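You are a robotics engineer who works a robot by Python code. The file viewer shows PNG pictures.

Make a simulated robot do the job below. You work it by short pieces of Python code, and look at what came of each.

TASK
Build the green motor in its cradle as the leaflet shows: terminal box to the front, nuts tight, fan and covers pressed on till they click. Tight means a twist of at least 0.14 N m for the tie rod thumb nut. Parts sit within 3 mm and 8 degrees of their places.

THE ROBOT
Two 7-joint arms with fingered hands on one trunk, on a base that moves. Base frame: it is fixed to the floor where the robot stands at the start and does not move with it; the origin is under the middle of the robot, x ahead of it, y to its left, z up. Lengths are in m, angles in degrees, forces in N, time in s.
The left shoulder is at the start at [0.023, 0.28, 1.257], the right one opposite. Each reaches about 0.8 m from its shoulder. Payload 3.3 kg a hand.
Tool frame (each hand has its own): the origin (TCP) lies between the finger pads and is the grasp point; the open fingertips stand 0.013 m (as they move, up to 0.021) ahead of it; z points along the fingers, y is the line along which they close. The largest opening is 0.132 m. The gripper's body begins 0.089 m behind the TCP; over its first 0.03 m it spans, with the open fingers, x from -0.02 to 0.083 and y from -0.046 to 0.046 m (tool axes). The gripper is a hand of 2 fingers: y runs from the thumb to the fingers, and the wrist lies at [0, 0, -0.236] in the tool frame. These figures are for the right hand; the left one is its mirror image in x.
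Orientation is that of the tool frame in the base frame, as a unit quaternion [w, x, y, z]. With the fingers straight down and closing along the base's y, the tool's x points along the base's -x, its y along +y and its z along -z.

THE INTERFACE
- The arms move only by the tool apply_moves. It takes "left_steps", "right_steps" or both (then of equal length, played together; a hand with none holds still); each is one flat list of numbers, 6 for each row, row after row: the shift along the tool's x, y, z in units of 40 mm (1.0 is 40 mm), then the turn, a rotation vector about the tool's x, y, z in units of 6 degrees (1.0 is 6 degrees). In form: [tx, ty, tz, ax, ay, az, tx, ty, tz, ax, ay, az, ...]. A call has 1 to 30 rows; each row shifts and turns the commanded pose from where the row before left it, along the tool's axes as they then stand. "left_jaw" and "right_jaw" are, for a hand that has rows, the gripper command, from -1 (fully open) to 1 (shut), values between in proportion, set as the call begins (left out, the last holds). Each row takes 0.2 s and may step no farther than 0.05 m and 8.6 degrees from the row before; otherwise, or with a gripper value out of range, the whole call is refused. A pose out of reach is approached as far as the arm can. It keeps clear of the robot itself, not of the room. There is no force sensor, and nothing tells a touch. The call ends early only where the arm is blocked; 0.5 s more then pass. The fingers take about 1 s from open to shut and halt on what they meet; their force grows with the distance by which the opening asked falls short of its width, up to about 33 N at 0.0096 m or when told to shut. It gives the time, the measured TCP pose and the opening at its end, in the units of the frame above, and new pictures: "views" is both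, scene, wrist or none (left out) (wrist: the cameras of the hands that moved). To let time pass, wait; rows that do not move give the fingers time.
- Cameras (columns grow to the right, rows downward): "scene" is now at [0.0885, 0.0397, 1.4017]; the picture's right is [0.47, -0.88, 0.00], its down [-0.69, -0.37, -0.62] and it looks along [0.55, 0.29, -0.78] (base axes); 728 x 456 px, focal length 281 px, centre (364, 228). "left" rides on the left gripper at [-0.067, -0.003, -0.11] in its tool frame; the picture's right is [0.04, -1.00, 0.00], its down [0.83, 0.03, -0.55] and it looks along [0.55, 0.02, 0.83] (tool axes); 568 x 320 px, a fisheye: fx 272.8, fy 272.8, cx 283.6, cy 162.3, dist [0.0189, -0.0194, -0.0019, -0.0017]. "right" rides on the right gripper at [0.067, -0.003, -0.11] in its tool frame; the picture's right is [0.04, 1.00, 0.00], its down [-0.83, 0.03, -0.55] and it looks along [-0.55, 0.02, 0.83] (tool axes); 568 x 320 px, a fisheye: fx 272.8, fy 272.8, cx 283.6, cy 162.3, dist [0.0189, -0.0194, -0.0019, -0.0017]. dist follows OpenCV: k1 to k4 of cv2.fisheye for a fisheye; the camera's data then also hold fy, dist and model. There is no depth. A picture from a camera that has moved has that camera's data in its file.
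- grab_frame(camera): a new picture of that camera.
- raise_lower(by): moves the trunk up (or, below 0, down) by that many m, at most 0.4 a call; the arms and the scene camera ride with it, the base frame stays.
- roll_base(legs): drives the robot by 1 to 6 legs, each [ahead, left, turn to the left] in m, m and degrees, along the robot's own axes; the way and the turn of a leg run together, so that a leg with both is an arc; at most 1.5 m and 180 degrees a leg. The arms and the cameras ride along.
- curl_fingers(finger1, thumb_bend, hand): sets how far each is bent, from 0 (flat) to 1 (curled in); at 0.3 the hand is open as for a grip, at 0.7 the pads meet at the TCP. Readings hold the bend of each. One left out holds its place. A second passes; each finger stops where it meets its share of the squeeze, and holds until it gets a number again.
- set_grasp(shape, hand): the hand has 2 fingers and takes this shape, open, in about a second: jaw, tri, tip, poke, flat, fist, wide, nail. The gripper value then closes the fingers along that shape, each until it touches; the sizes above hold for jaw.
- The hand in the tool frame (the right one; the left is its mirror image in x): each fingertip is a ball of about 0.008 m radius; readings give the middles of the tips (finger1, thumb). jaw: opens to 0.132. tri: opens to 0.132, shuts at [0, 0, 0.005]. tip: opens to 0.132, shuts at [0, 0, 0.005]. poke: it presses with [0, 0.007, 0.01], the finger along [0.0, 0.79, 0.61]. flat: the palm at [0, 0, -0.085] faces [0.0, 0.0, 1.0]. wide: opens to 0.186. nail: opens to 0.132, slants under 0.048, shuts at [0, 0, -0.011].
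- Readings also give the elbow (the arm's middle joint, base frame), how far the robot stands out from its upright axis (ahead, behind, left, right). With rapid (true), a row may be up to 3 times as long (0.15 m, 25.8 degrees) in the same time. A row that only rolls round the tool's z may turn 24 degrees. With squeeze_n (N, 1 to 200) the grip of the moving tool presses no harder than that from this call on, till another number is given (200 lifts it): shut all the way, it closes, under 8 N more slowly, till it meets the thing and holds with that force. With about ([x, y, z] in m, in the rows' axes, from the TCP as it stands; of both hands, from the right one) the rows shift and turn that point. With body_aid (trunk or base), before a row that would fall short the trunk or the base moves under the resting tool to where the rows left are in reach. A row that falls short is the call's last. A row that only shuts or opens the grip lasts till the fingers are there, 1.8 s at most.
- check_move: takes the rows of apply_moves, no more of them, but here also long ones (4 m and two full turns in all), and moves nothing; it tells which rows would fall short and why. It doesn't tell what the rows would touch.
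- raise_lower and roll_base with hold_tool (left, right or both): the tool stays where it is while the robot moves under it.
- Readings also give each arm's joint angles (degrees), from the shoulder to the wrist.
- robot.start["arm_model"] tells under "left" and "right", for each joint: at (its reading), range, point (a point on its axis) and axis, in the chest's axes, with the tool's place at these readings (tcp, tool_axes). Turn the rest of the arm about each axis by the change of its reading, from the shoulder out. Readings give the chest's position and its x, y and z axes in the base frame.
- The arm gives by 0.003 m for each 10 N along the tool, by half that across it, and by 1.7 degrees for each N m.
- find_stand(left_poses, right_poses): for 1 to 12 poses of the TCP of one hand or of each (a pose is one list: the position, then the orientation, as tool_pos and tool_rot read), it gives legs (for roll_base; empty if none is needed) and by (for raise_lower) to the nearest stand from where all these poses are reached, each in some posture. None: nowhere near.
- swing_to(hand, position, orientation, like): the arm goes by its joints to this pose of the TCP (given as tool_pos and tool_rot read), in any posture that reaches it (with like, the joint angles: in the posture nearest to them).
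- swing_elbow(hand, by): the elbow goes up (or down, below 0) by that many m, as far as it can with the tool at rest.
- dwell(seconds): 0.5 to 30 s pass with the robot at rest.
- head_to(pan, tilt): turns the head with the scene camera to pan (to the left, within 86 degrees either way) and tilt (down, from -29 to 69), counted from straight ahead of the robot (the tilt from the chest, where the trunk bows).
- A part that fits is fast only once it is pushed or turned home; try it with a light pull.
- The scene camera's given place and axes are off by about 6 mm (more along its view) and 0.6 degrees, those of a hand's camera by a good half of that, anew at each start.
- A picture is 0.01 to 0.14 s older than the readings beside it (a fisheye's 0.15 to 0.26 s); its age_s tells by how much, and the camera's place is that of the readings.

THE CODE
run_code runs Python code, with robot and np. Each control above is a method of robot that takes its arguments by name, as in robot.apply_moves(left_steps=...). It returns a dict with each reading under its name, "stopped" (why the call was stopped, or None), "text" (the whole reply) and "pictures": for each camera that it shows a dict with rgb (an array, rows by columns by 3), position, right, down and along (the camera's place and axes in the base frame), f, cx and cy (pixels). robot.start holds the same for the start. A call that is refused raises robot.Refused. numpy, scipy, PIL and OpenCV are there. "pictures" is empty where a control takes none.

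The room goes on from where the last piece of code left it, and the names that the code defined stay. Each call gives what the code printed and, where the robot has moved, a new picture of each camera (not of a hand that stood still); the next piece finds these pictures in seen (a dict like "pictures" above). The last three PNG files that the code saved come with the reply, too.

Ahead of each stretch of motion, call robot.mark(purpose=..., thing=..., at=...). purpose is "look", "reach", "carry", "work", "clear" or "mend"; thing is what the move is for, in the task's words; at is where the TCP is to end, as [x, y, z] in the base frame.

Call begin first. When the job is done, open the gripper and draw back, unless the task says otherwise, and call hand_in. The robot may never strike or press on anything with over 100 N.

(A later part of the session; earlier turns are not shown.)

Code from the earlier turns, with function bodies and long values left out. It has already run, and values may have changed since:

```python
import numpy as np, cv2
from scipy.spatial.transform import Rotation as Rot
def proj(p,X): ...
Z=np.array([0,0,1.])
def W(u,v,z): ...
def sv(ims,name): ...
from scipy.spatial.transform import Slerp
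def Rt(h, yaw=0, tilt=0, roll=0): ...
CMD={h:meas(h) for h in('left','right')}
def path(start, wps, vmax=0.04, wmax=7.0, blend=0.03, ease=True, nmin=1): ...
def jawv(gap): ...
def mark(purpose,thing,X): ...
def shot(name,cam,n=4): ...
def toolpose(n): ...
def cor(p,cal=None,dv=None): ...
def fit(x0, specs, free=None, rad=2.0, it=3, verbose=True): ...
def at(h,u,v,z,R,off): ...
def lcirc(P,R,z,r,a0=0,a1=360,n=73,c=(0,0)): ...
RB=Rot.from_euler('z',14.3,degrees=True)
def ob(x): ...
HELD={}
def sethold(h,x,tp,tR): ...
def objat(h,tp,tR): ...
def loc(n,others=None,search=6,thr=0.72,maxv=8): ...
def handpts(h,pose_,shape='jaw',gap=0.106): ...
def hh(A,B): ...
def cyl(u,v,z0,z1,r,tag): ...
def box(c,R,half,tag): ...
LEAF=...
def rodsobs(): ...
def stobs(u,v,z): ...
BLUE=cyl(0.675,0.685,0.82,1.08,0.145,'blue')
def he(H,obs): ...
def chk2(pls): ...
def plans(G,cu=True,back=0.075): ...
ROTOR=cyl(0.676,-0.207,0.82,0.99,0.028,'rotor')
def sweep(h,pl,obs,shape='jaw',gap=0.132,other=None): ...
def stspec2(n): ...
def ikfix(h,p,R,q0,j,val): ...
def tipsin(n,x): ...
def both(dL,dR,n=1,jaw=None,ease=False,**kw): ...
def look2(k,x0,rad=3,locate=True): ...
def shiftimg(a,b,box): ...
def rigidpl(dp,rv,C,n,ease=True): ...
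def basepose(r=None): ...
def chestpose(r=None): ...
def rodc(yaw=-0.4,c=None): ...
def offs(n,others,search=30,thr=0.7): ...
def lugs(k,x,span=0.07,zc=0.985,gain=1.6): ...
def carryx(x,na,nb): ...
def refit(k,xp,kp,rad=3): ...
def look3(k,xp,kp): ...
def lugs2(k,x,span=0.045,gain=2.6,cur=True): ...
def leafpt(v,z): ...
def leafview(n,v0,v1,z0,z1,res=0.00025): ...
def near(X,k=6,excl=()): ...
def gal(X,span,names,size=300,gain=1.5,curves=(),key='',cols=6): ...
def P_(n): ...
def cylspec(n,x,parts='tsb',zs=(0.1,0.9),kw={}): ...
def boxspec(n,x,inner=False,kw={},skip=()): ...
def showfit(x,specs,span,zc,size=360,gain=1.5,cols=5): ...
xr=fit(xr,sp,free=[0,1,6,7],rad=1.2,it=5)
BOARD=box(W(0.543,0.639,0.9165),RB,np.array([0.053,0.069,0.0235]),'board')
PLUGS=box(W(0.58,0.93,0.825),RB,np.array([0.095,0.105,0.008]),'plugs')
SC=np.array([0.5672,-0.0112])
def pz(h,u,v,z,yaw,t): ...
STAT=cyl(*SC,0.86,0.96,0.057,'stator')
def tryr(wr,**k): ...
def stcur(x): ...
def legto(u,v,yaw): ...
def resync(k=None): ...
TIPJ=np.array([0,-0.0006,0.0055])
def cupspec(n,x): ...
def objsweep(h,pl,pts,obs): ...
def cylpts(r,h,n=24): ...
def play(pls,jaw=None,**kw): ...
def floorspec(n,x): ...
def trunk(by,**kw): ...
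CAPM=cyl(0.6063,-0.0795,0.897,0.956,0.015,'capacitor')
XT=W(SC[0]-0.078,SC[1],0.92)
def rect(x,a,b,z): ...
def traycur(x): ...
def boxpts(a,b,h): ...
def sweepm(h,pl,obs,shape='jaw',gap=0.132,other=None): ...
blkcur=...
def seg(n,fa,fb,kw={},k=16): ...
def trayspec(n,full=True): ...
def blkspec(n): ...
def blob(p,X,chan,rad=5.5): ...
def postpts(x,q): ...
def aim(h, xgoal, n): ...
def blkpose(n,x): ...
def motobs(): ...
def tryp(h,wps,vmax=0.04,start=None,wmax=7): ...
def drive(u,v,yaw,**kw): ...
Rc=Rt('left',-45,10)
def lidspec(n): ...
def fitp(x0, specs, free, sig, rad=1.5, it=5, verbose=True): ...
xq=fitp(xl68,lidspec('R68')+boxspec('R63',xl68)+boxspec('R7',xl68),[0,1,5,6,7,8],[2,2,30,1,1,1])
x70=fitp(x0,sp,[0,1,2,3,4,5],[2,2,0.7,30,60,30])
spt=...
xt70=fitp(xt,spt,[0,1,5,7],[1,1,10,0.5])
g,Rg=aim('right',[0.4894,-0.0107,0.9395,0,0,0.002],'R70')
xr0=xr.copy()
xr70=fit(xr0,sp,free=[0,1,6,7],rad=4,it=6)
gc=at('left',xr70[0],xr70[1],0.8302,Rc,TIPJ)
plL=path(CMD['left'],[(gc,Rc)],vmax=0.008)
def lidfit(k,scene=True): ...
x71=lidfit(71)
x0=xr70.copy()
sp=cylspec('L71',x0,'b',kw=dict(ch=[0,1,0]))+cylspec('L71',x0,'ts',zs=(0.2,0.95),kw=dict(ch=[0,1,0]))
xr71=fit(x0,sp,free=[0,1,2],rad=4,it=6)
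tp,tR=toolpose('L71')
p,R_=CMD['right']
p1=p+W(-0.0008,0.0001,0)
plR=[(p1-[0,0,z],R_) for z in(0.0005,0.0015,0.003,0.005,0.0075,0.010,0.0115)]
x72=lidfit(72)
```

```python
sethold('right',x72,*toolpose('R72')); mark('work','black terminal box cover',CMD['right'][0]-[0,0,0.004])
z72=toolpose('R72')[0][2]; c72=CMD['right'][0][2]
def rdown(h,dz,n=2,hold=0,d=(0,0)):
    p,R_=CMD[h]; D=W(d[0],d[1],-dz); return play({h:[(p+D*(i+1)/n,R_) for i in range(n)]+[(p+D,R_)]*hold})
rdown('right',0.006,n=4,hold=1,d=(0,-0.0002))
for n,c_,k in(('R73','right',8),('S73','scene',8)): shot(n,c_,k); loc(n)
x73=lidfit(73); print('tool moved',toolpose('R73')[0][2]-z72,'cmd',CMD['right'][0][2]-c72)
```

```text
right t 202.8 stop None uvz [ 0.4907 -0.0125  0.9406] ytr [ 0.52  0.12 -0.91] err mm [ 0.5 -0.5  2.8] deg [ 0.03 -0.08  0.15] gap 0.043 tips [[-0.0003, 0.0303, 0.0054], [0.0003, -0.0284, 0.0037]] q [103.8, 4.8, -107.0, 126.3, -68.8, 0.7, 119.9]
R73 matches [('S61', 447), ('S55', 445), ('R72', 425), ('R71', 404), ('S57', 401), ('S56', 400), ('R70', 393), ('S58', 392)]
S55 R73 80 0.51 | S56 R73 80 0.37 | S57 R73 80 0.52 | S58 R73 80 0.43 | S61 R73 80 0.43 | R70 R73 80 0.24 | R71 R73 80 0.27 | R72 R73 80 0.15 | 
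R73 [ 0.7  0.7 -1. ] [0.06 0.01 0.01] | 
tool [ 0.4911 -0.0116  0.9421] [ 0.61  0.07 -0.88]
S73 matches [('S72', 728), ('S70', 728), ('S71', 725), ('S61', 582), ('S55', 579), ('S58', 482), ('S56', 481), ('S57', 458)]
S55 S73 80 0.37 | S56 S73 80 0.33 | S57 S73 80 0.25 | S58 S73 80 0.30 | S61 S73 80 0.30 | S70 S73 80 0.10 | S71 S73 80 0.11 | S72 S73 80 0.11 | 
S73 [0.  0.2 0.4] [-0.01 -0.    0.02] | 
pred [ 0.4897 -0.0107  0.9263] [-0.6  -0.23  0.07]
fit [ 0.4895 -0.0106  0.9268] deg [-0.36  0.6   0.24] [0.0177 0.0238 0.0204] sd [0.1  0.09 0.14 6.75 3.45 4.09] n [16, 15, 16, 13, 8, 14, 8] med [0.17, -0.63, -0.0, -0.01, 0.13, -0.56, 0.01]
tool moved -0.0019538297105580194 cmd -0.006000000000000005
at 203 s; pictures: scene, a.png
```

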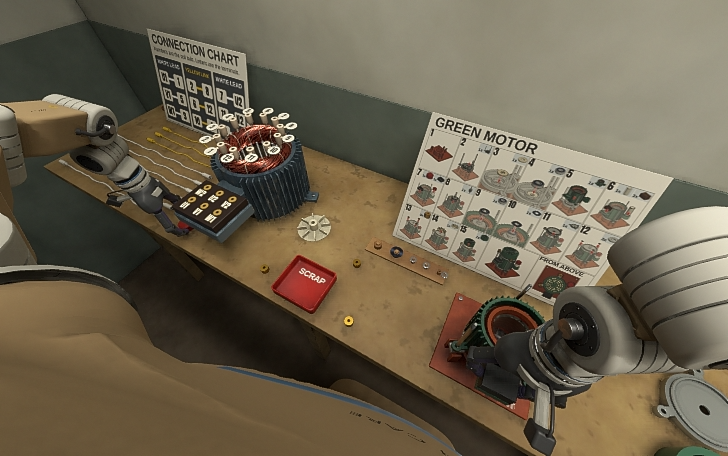

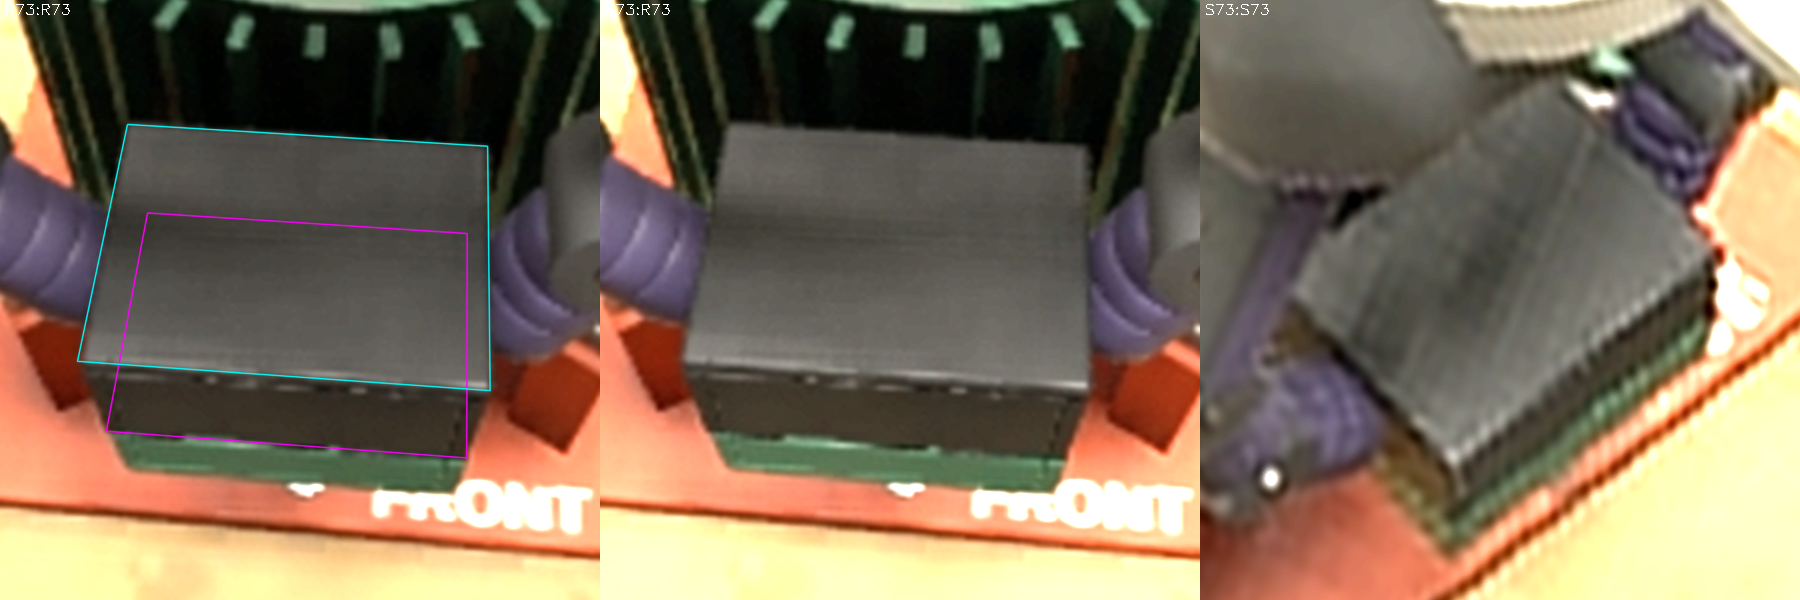

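```python
sethold('right',x73,*toolpose('R73'))
p,R_=CMD['right']; play({'right':[(p,R_)]*2+[(p-[0,0,z],R_) for z in(0.001,0.002,0.003,0.003,0.003)]},{'right':1},squeeze_n=200)
for n,c_,k in(('R74','right',8),('S74','scene',8)): shot(n,c_,k); loc(n)
x74=lidfit(74); print('tool moved',toolpose('R74')[0][2]-z72,'cmd',CMD['right'][0][2]-c72)
print(fitp(xt70,[(('R74',)+s[1:]) for s in spt],[0,1,5,7],[1,1,10,0.5]))
```

```text
right t 204.3 stop None uvz [ 0.4906 -0.0116  0.9405] ytr [ 0.52  0.09 -0.68] err mm [0.4 0.3 5.7] deg [ 0.25 -0.05  0.15] gap 0.0432 tips [[0.0003, 0.0301, 0.0037], [0.0003, -0.0284, 0.0037]] q [103.6, 4.7, -107.1, 126.0, -68.9, 0.6, 119.7]
R74 matches [('S61', 444), ('S55', 435), ('R73', 414), ('R72', 412), ('R71', 409), ('S56', 401), ('S57', 398), ('R70', 398)]
S55 R74 80 0.48 | S56 R74 80 0.50 | S57 R74 80 0.47 | S61 R74 80 0.43 | R70 R74 80 0.26 | R71 R74 80 0.26 | R72 R74 80 0.26 | R73 R74 80 0.21 | 
R74 [-0.3  0.2  0.3] [-0.06  0.07  0.01] | 
tool [ 0.4911 -0.0121  0.94  ] [ 0.59  0.14 -0.77]
S74 matches [('S73', 729), ('S72', 725), ('S71', 720), ('S70', 720), ('S61', 582), ('S55', 578), ('S56', 486), ('S58', 479)]
S55 S74 80 0.33 | S56 S74 80 0.30 | S58 S74 80 0.29 | S61 S74 80 0.27 | S70 S74 80 0.11 | S71 S74 80 0.12 | S72 S74 80 0.13 | S73 S74 80 0.10 | 
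S74 [0.  0.3 0.4] [-0.01  0.    0.02] | 
pred [ 0.4895 -0.0111  0.9247] [-0.47  0.53  0.22]
fit [ 0.4897 -0.0109  0.9255] deg [-1.21  0.06 -0.04] [0.0177 0.0238 0.0204] sd [0.09 0.08 0.14 5.9  3.29 3.3 ] n [16, 16, 16, 11, 8, 15, 8] med [0.16, 0.02, -0.06, -0.0, 0.02, -0.35, 0.1]
tool moved -0.00408536994729114 cmd -0.009000000000000008
fit [ 0.4897 -0.0107  0.9125] deg [0.   0.   0.03] [0.018  0.0235 0.012  0.0152 0.021  0.004 ] sd [0.06 0.06 4.82 0.05] n [8, 8, 16] med [0.05, 0.01, -0.02]
[ 0.4897 -0.0107  0.9125  0.      0.      0.0006  0.018   0.0235  0.012   0.0152  0.021   0.004 ]
at 204 s; pictures: scene, a.png
```

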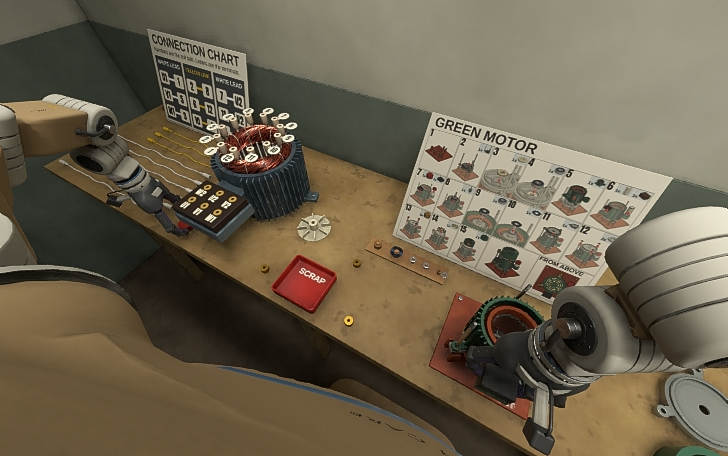

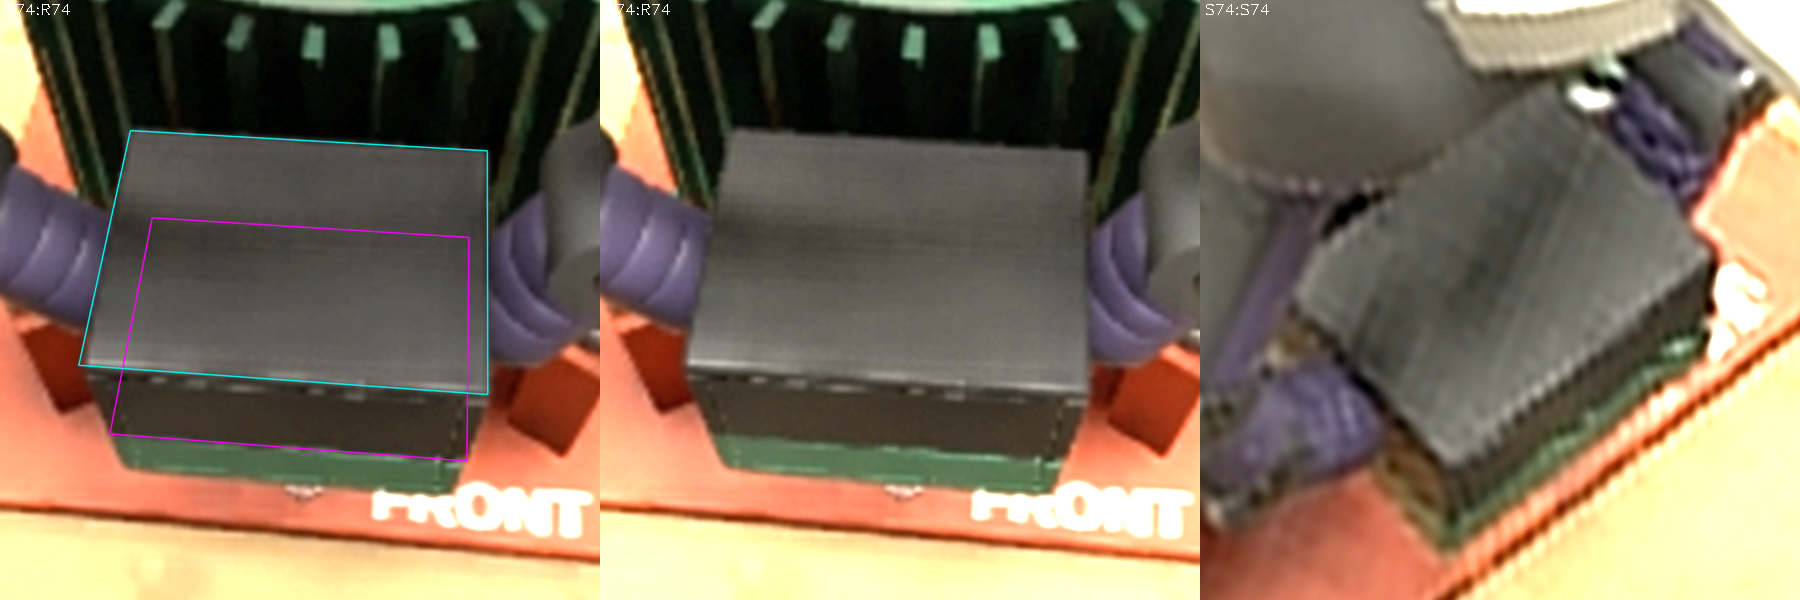

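```python
sethold('right',x74,*toolpose('R74'))
p,R_=CMD['right']; play({'right':[(p+[0,0,z],R_) for z in(0.0025,0.005)]})
p,R_=CMD['right']; play({'right':[(p,R_)]*3+[(p+[0,0,z],R_) for z in(0.001,0.0025,0.004,0.005)]},{'right':1},squeeze_n=4)
for n,c_,k in(('R75','right',8),('S75','scene',8)): shot(n,c_,k); loc(n)
print('if held',np.round(objat('right',*toolpose('R75')),4))
x75=fitp(x74,lidspec('R75'),[0,1,2,3,4,5],[1.5,1.5,3,20,40,20],rad=3)
sv([gal(XT+[0,0,0.015],0.08,['R75'],size=600,gain=2.6,cols=1,curves=blkcur(x74)),gal(XT+[0,0,0.015],0.08,['R75','S75'],size=600,gain=3,cols=2)],'a.png')
```

```text
right t 204.9 stop None uvz [ 0.4911 -0.0121  0.9416] ytr [ 0.52 -0.02 -0.7 ] err mm [ 0.9 -0.1  1.8] deg [0.24 0.06 0.15] gap 0.043 tips [[0.0003, 0.0301, 0.0037], [0.0003, -0.0284, 0.0037]] q [103.8, 4.7, -107.0, 126.2, -68.9, 0.8, 119.8]
right t 206.5 stop None uvz [ 0.4913 -0.0107  0.9436] ytr [ 0.63  0.1  -0.79] err mm [ 1.1  1.3 -1.2] deg [ 0.14 -0.06  0.04] gap 0.0443 tips [[0.0004, 0.0299, 0.005], [0.0003, -0.0295, 0.0049]] q [104.1, 4.7, -106.5, 126.6, -69.1, 1.1, 120.4]
R75 matches [('S55', 401), ('S61', 386), ('S56', 369), ('S58', 361), ('R70', 314), ('R72', 313), ('S73', 310), ('S74', 308)]
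S55 R75 80 0.49 | S56 R75 80 0.43 | S58 R75 80 0.48 | S61 R75 80 0.40 | R70 R75 80 0.30 | R72 R75 80 0.28 | S73 R75 80 0.44 | S74 R75 80 0.42 | 
R75 [ 0.3 -0.3  1.1] [ 0.06 -0.03  0.05] | 
tool [ 0.4908 -0.0115  0.9425] [ 0.59  0.05 -0.85]
S75 matches [('S72', 726), ('S73', 725), ('S71', 723), ('S70', 722), ('S74', 719), ('S61', 585), ('S55', 574), ('S56', 482)]
S55 S75 80 0.29 | S56 S75 80 0.25 | S61 S75 80 0.29 | S70 S75 80 0.10 | S71 S75 80 0.10 | S72 S75 80 0.09 | S73 S75 80 0.13 | S74 S75 80 0.16 | 
S75 [-0.   0.4  0.3] [-0.   -0.    0.01] | 
if held [ 0.4895 -0.0103  0.928  -0.0197  0.0026 -0.0007]
fit [ 0.4896 -0.0112  0.9263] deg [-1.81  0.17 -0.45] [0.0177 0.0238 0.0204] sd [0.1  0.08 0.15 5.76 3.29 3.48] n [16, 16, 16, 10, 8, 13, 8] med [0.06, -0.08, -0.0, -0.0, 0.06, -0.12, 0.05]
at 207 s; pictures: scene, right, a.png
```

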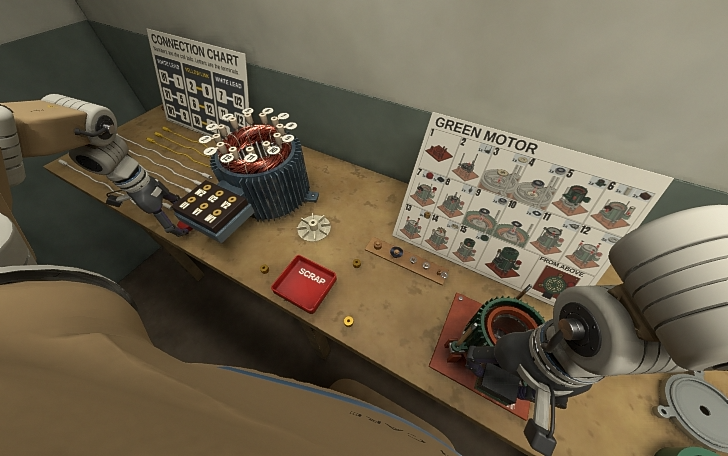

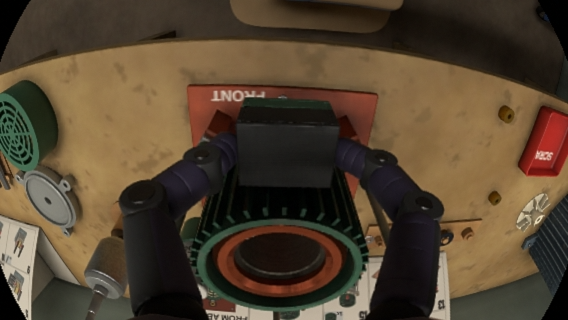

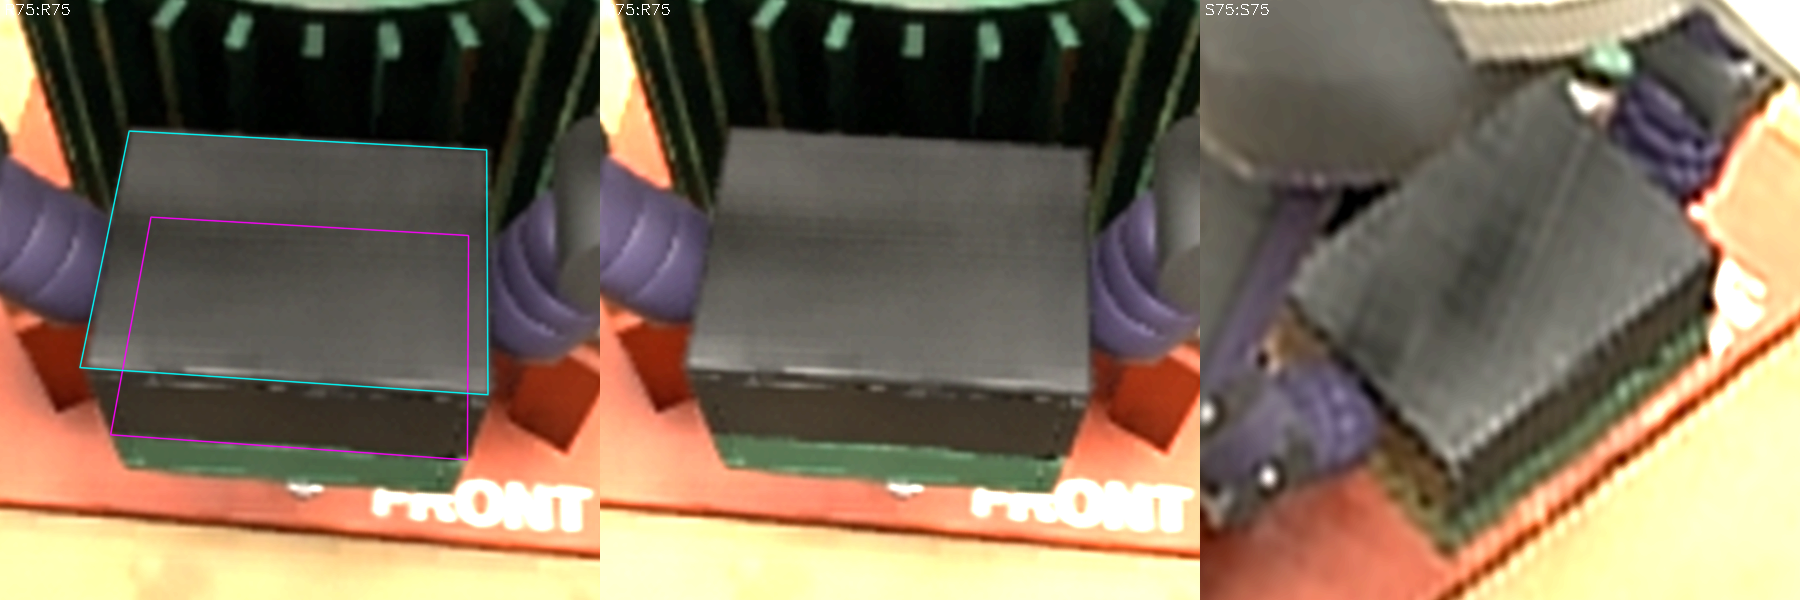

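```python
p,R_=CMD['right']; play({'right':[(p+[0,0,z],R_) for z in(0.0015,0.003,0.004)]})
for n,c_,k in(('R76','right',8),('S76','scene',8)): shot(n,c_,k); loc(n)
print('if held',np.round(objat('right',*toolpose('R76')),4))
x76=fitp(x74,lidspec('R76'),[0,1,2,3,4,5],[1.5,1.5,3,20,40,20],rad=3)
sv([gal(XT+[0,0,0.015],0.08,['R76'],size=600,gain=2.6,cols=1,curves=blkcur(x74)),gal(XT+[0,0,0.015],0.08,['R76','S76'],size=600,gain=3,cols=2)],'a.png')
```

```text
right t 207.4 stop None uvz [ 0.4893 -0.0116  0.9471] ytr [ 0.63  0.1  -0.79] err mm [-0.9  0.4 -1.7] deg [ 0.14 -0.06  0.04] gap 0.0443 tips [[0.0002, 0.031, 0.0048], [0.0003, -0.0295, 0.0049]] q [104.7, 4.9, -105.9, 127.2, -69.2, 1.7, 120.8]
R76 matches [('S61', 471), ('S55', 455), ('R72', 426), ('R70', 415), ('R74', 409), ('R73', 408), ('S56', 406), ('S58', 405)]
S55 R76 80 0.48 | S56 R76 80 0.43 | S58 R76 80 0.51 | S61 R76 80 0.63 | R70 R76 80 0.30 | R72 R76 80 0.22 | R73 R76 80 0.22 | R74 R76 80 0.24 | 
R76 [-0.5 -0.   0.8] [-0.02  0.02  0.09] | 
tool [ 0.4901 -0.0116  0.9461] [ 0.6   0.07 -0.94]
S76 matches [('S75', 728), ('S70', 726), ('S73', 724), ('S72', 724), ('S71', 724), ('S74', 719), ('S55', 585), ('S61', 578)]
S55 S76 80 0.33 | S61 S76 80 0.29 | S70 S76 80 0.09 | S71 S76 80 0.09 | S72 S76 80 0.09 | S73 S76 80 0.09 | S74 S76 80 0.13 | S75 S76 80 0.09 | 
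S76 [0.  0.4 0.4] [0.01 0.   0.01] | 
if held [ 0.4888 -0.0103  0.9317 -0.0182  0.0022 -0.0005]
fit [ 0.4898 -0.0109  0.9258] deg [-0.51 -0.02  0.32] [0.0177 0.0238 0.0204] sd [0.1  0.09 0.15 6.62 3.32 3.77] n [16, 16, 16, 15, 8, 13, 8] med [0.0, 0.05, -0.0, 0.17, -0.02, 0.17, -0.07]
at 207 s; pictures: scene, right, a.png
```

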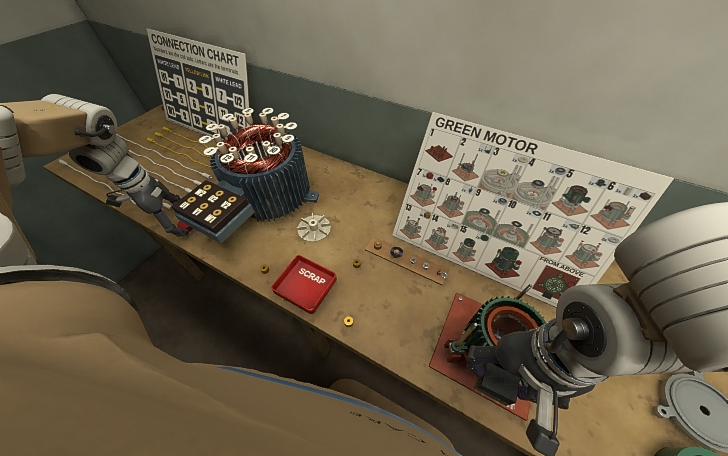

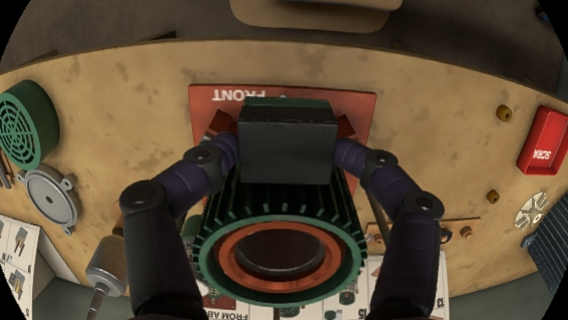

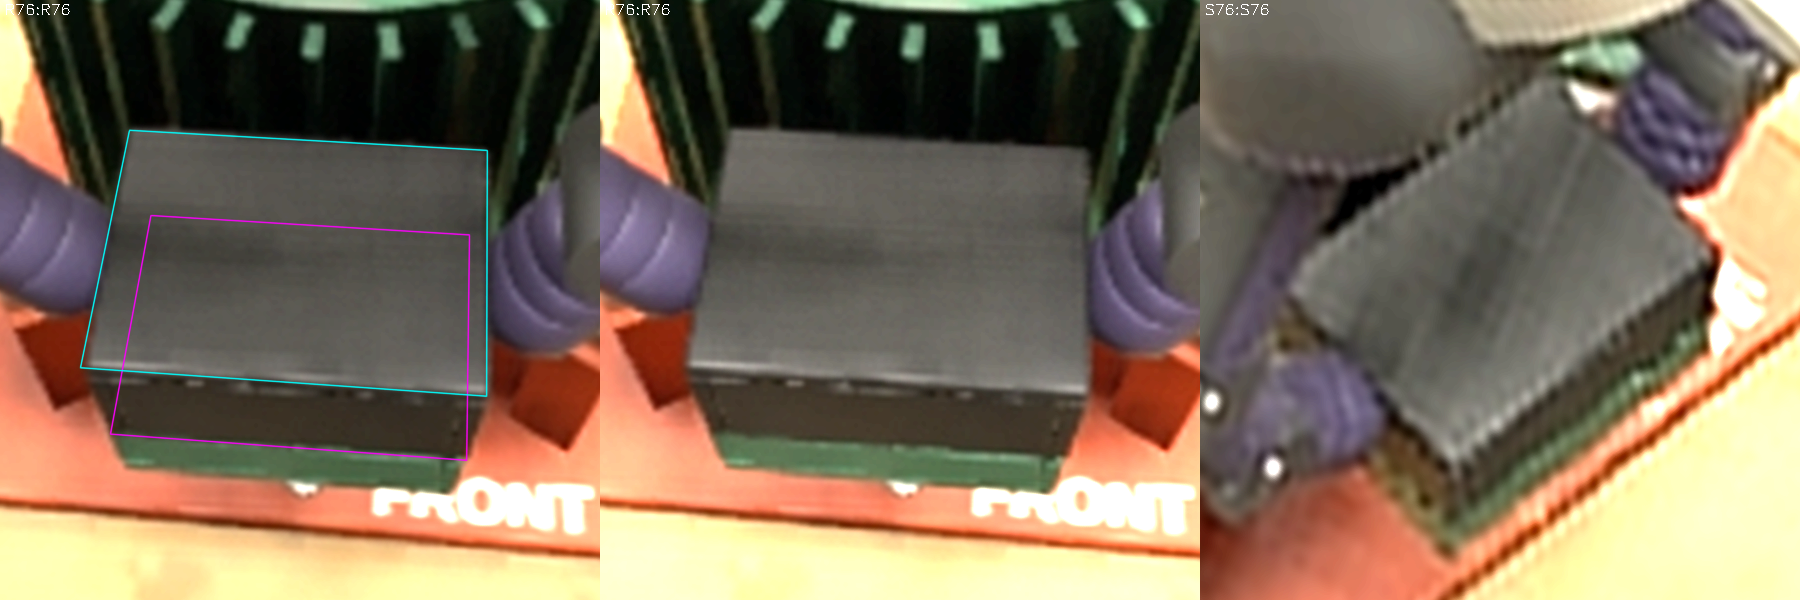

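```python
XRo=W(0.676,-0.207,0.905)
l=near(XRo,30); print(l)
sv([gal(XRo,0.22,['L55','L57','L58','R55','R68','R34','R47','S61'],size=450,gain=1.7,cols=4)],'a.png')
```

```text
[(0.256, 'R50'), (0.257, 'R2'), (0.257, 'R49'), (0.263, 'L58'), (0.264, 'R48'), (0.271, 'L19'), (0.272, 'L20'), (0.274, 'L18'), (0.276, 'L14'), (0.277, 'L15'), (0.277, 'L57'), (0.28, 'L56'), (0.284, 'L13'), (0.29, 'R7'), (0.297, 'R6'), (0.303, 'R56'), (0.303, 'R57'), (0.303, 'R58'), (0.303, 'R61'), (0.303, 'R62'), (0.303, 'R63'), (0.303, 'R64'), (0.31, 'L55'), (0.314, 'R13'), (0.314, 'R21'), (0.314, 'R8'), (0.318, 'R34'), (0.32, 'L49'), (0.32, 'L50'), (0.325, 'L48')]
at 207 s; pictures: a.png
```

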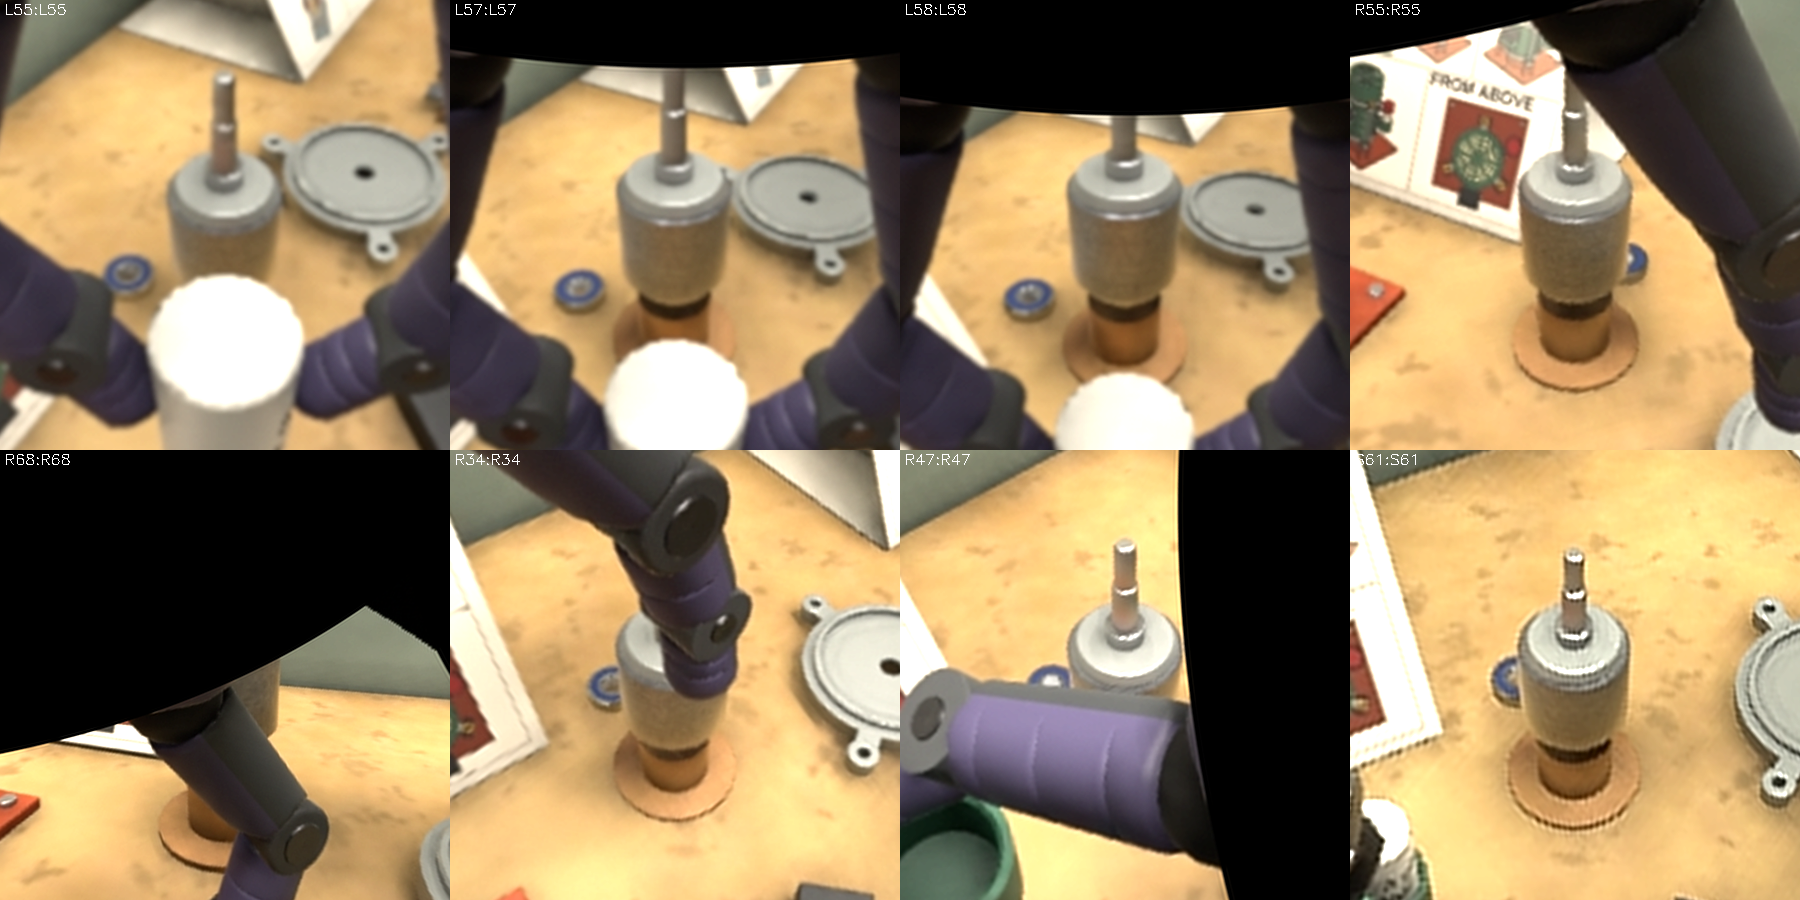

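```python
def prof(n,c,z0,z1,half=0.045,res=0.0002,gain=1.7,marks=()):
    p=cor(n); C=W(c[0],c[1],0); d=C-p['position']; d[2]=0; d/=np.linalg.norm(d); e=np.cross(d,Z)
    s=np.arange(-half,half,res); z=np.arange(z1,z0,-res); X=C+s[None,:,None]*e+z[:,None,None]*Z
    m=proj(p,X.reshape(-1,3)).reshape(X.shape[:2]+(2,)).astype(np.float32)
    im=np.clip(cv2.remap(p['rgb'],m[...,0],m[...,1],cv2.INTER_CUBIC)*float(gain),0,255).astype(np.uint8)
    for zz in np.arange(np.ceil(z0*100)/100,z1,0.01):
        y=int(round((z1-zz)/res)); cv2.line(im,(0,y),(14,y),(0,255,0),1); cv2.putText(im,'%.2f'%zz,(16,y+4),0,0.4,(0,255,0),1)
    for x_ in np.arange(-0.04,0.041,0.01): x=int(round((x_+half)/res)); cv2.line(im,(x,0),(x,14),(0,255,0),1)
    cv2.putText(im,'%s el%.0f'%(n,np.degrees(np.arctan2(p['position'][2]-(z0+z1)/2,np.linalg.norm((C-p['position'])[:2])))),(60,30),0,0.5,(255,255,255),1)
    for r_,zz in marks:
        for sg in(1,-1): cv2.circle(im,(int(round((sg*r_+half)/res)),int(round((z1-zz)/res))),2,(255,0,255),-1)
    return im
sv([prof(n,(0.676,-0.207),0.805,1.005) for n in('R7','L19','L57','R55')],'a.png')
sv([prof(n,(0.676,-0.207),0.805,1.005) for n in('R2','R50','L55','S61')],'b.png')
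```

```text
at 207 s; pictures: a.png, b.png
```

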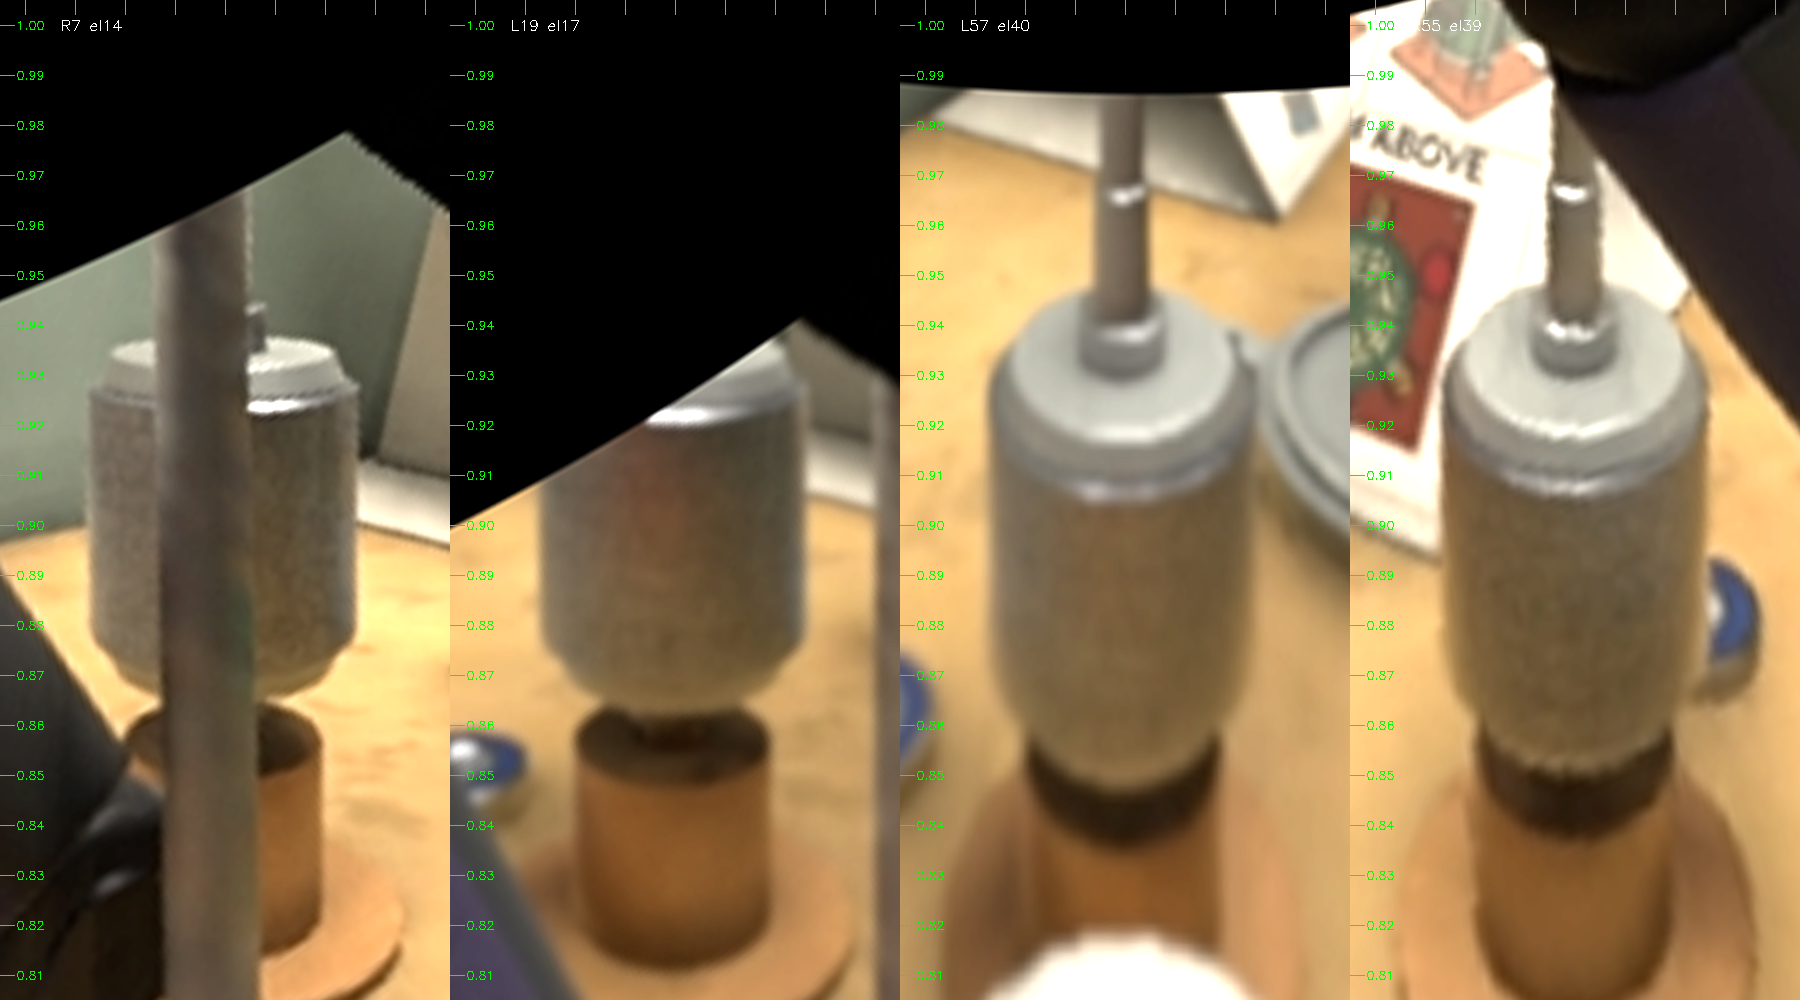

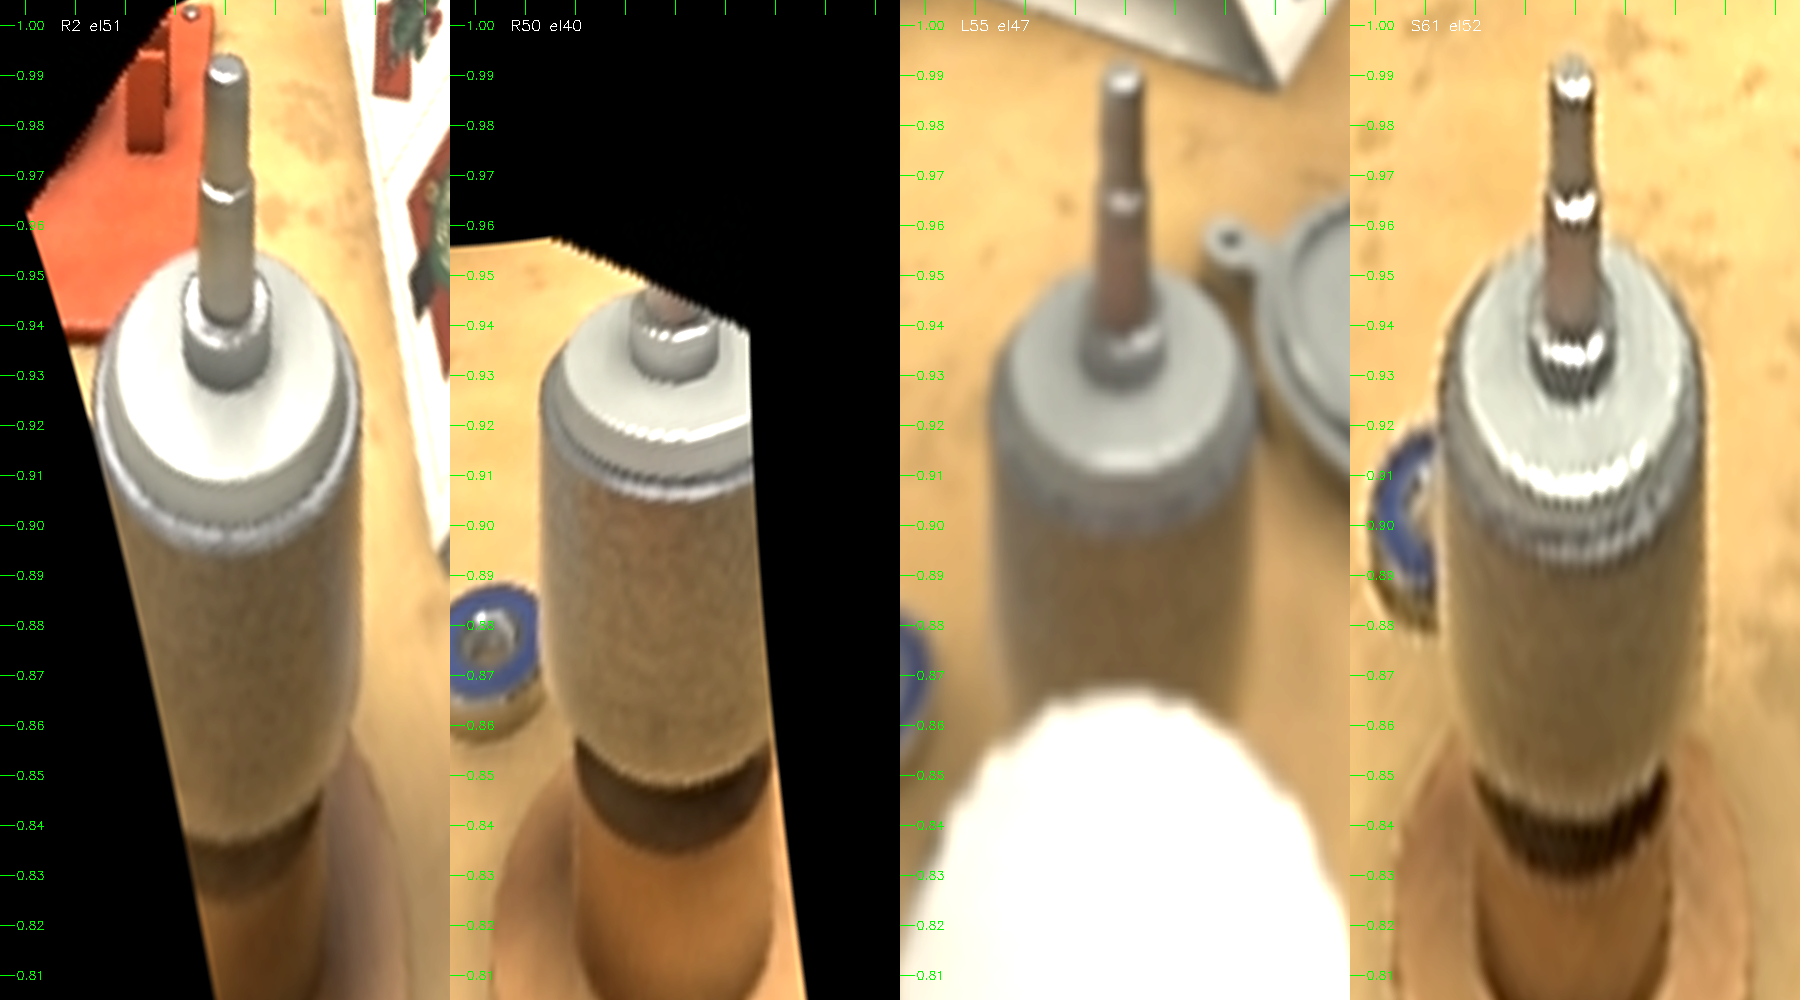

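```python
def capspec(n,x,parts='tsb'): return cylspec(n,x,parts,zs=(0.2,0.95),kw=dict(ch=[0,1,0]))
xr72=fit(xr71,capspec('L72',xr71,'tb'),free=[0,1,2],rad=3,it=5); sethold('left',xr72,*toolpose('L72')); print(HELD['left'][0],HELD['left'][1].as_rotvec())
def motobs(): return [STAT,CAPM,box(W(0.4896,-0.011,0.929),RB,np.array([0.018,0.024,0.0165]),'box')]+rodsobs()+stobs(*SC,0.8717)[1:]
CMD['right']=toolpose('R76'); p,R_=CMD['right']
mark('clear','black terminal box cover',p+[0,0,0.06])
play({'right':[(p,R_)]*2},{'right':jawv(0.075)},squeeze_n=20)
plR=path(CMD['right'],[(p+W(-0.004,0,0.045),R_),(W(0.485,-0.09,1.03),Rt('right',35,5))],vmax=0.02)
pL,RL=CMD['left']
plL,ok=tryp('left',[(pL+RL.apply([0,0,-0.045]),RL),(W(0.438,0.745,0.905),RL),(W(0.422,0.62,0.91),RL),(W(0.45,0.48,0.92),RL)],vmax=0.035)
m=min(sweepm('left',plL,[BLUE,BOARD,PLUGS],gap=0.032),sweepm('right',plR,motobs(),gap=0.075)); c=chk2({'left':plL,'right':plR})
if 'every row' in c['text'] and m>8:
    mark('carry','red capacitor cap',W(0.6063,-0.0795,0.957)); r=play({'left':plL,'right':plR})
    if not r['stopped']: drive(0.25,-0.075,0)
```

```text
fit [0.5081 0.7503 0.8219 0.     0.     0.     0.0179 0.0154] n [34, 19] mad [0.18, 0.13]
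[-0.0016  0.001   0.0138] [-2.834   1.1657 -0.2519]
right t 208.8 stop None uvz [ 0.4891 -0.0124  0.9484] ytr [ 0.63 -0.01 -0.81] err mm [-1.  -0.8  2.3] deg [ 0.13  0.08 -0.03] gap 0.0758 tips [[-0.0008, 0.045, 0.0052], [-0.0006, -0.0462, 0.0049]] q [104.8, 5.1, -105.8, 127.2, -69.2, 2.0, 120.7]
13 every row is in reach
left clearance mm [('board', (14.2, 'PIP', 0)), ('blue', (14.7, 'DIP', 0)), ('plugs', (38.8, 'DIP', 0))]
right clearance mm [('box', (12.5, 'distal', 0)), ('stator', (23.9, 'distal', 0)), ('rod240', (25.5, 'PIP', 0)), ('rod120', (28.1, 'PIP', 0)), ('capacitor', (99.8, 'distal', 6))]
13 rows: every row is in reach
left fingertips at the last pose, as now bent (base frame): [[0.308, 0.556, 0.915], [0.33, 0.595, 0.916]]
right fingertips at the last pose, as now bent (base frame): [[0.459, 0.062, 1.028], [0.528, 0.003, 1.027]]
left t 213.1 stop None uvz [0.4501 0.4808 0.9195] ytr [-44.54  10.13  -0.11] err mm [ 0.1  0.8 -0.5] deg [-0.03  0.13 -0.45] gap 0.0315 tips [[-0.0004, 0.0233, 0.0049], [0.0001, -0.0221, 0.0036]] q [87.7, 93.9, -98.3, 142.0, -72.5, -9.1, 0.7]
right t 213.1 stop None uvz [ 0.4859 -0.0898  1.0322] ytr [34.77  3.38 -0.22] err mm [0.9 0.2 2.2] deg [-0.21  1.62  0.23] gap 0.0758 tips [[-0.0001, 0.0458, 0.0048], [-0.0006, -0.0462, 0.0049]] q [157.1, 1.0, -146.6, 144.1, -13.5, 12.4, 82.9]
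[[0.00987783129444466, -0.15440279081267608, -0.5999999999999996]] None [ 0.2512 -0.077   0.    ] 0.09999999999999964 [0.2697, -0.0073, 1.257]
left [0.4665 0.3257 0.92  ] [-45.14  10.2   -0.28] [87.7, 94.0, -98.2, 141.8, -72.5, -9.0, 0.4]
right [ 0.4952 -0.2462  1.0334] [34.26  3.28 -0.03] [157.0, 0.8, -146.5, 143.9, -13.5, 12.4, 83.1]
at 215 s; pictures: scene, right, left
```

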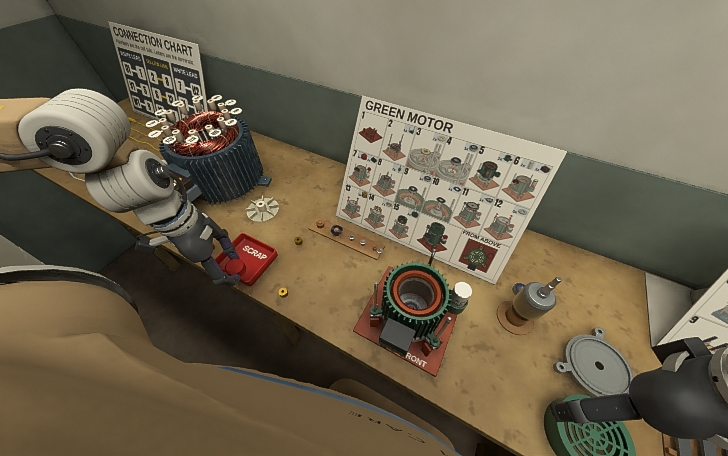

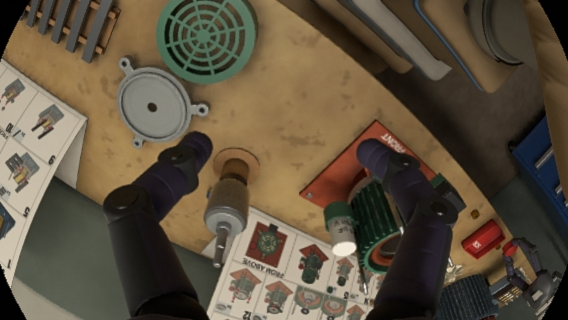

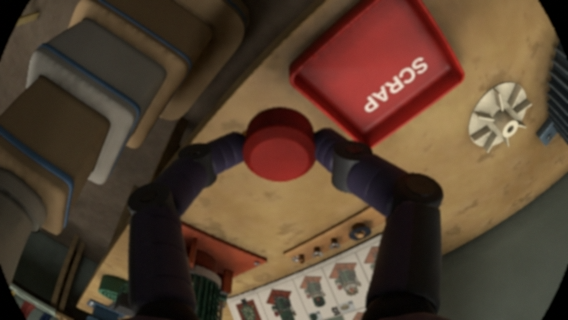

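```python
Rg=Rt('left',-59,10); o,Ro=HELD['left']; print(np.degrees((RB.inv()*Rg*Ro).as_rotvec()))
g=W(0.6063,-0.0795,0.9615)-Rg.apply(o); CMD['left']=(CMD['left'][0],Rt('left',-45.1,10.1))
wp=[(W(0.535,0.20,1.01),Rt('left',-50,10)),(W(0.58,0.03,1.025),Rg),(g+W(0,0.004,0.045),Rg),(g+[0,0,0.012],Rg)]
pl=path(CMD['left'],wp,vmax=0.03,blend=0.025); pl+=[(g+[0,0,0.004],Rg),(g,Rg),(g,Rg)]
objsweep('left',pl,cylpts(0.018,0.018),motobs()); m=sweepm('left',pl,motobs()+[LEAF,ROTOR],gap=0.032,other=[handpts('right',CMD['right'],'jaw',0.076)]); c=chk2({'left':pl})
if 'every row' in c['text'] and m>8:
    r=play({'left':pl})
    for n,c_,k in(('L77','left',10),('R77','right',8),('S77','scene',8)): shot(n,c_,k); loc(n)
    x0=np.r_[objat('left',*toolpose('L77')),xr72[6:]]; print(np.round(x0,4))
    xcap=np.array([0.6063,-0.0795,0.897,0,0,0,0.0148,0.0589])
    def cc(x,y): return [lcirc(*ob(x),0,x[6]),lcirc(*ob(x),x[7],x[6]),lcirc(*ob(y),y[7],y[6])]
    sv([gal(W(0.6063,-0.0795,0.96),0.075,['L77','R77','S77'],size=600,gain=1.8,cols=3,curves=cc(x0,xcap))],'a.png'); sv([gal(W(0.6063,-0.0795,0.96),0.075,['L77','R77','S77'],size=600,gain=1.8,cols=3)],'b.png')
```

```text
[  0.102    0.1128 -14.2828]
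held clearance mm [(4.0, 'stator', 20), (5.5, 'capacitor', 20), (28.3, 'rod120', 10), (33.0, 'rod0', 13), (45.8, 'cup', 20)]
left clearance mm [('capacitor', (7.6, 'distal', 19)), ('stator', (18.6, 'distal', 19)), ('rod120', (23.8, 'distal', 10)), ('rod0', (26.4, 'distal', 14)), ('rod240', (33.8, 'middle', 19))]
21 rows: left hand would fall short: row 3, 11, 12, 13, 14, 15, 16, 17, 18 (row 3: joint 2, 4 at its end (1 is at the shoulder); short by 0.019 m and 1.0 degrees; another posture of the arm reaches the last pose; with body_aid the robot looks for a place from which the rows are in reach)
left fingertips at the last pose, as now bent (base frame): [[0.591, 0.054, 0.972], [0.623, 0.086, 0.972]]
at 215 s; pictures: scene
```

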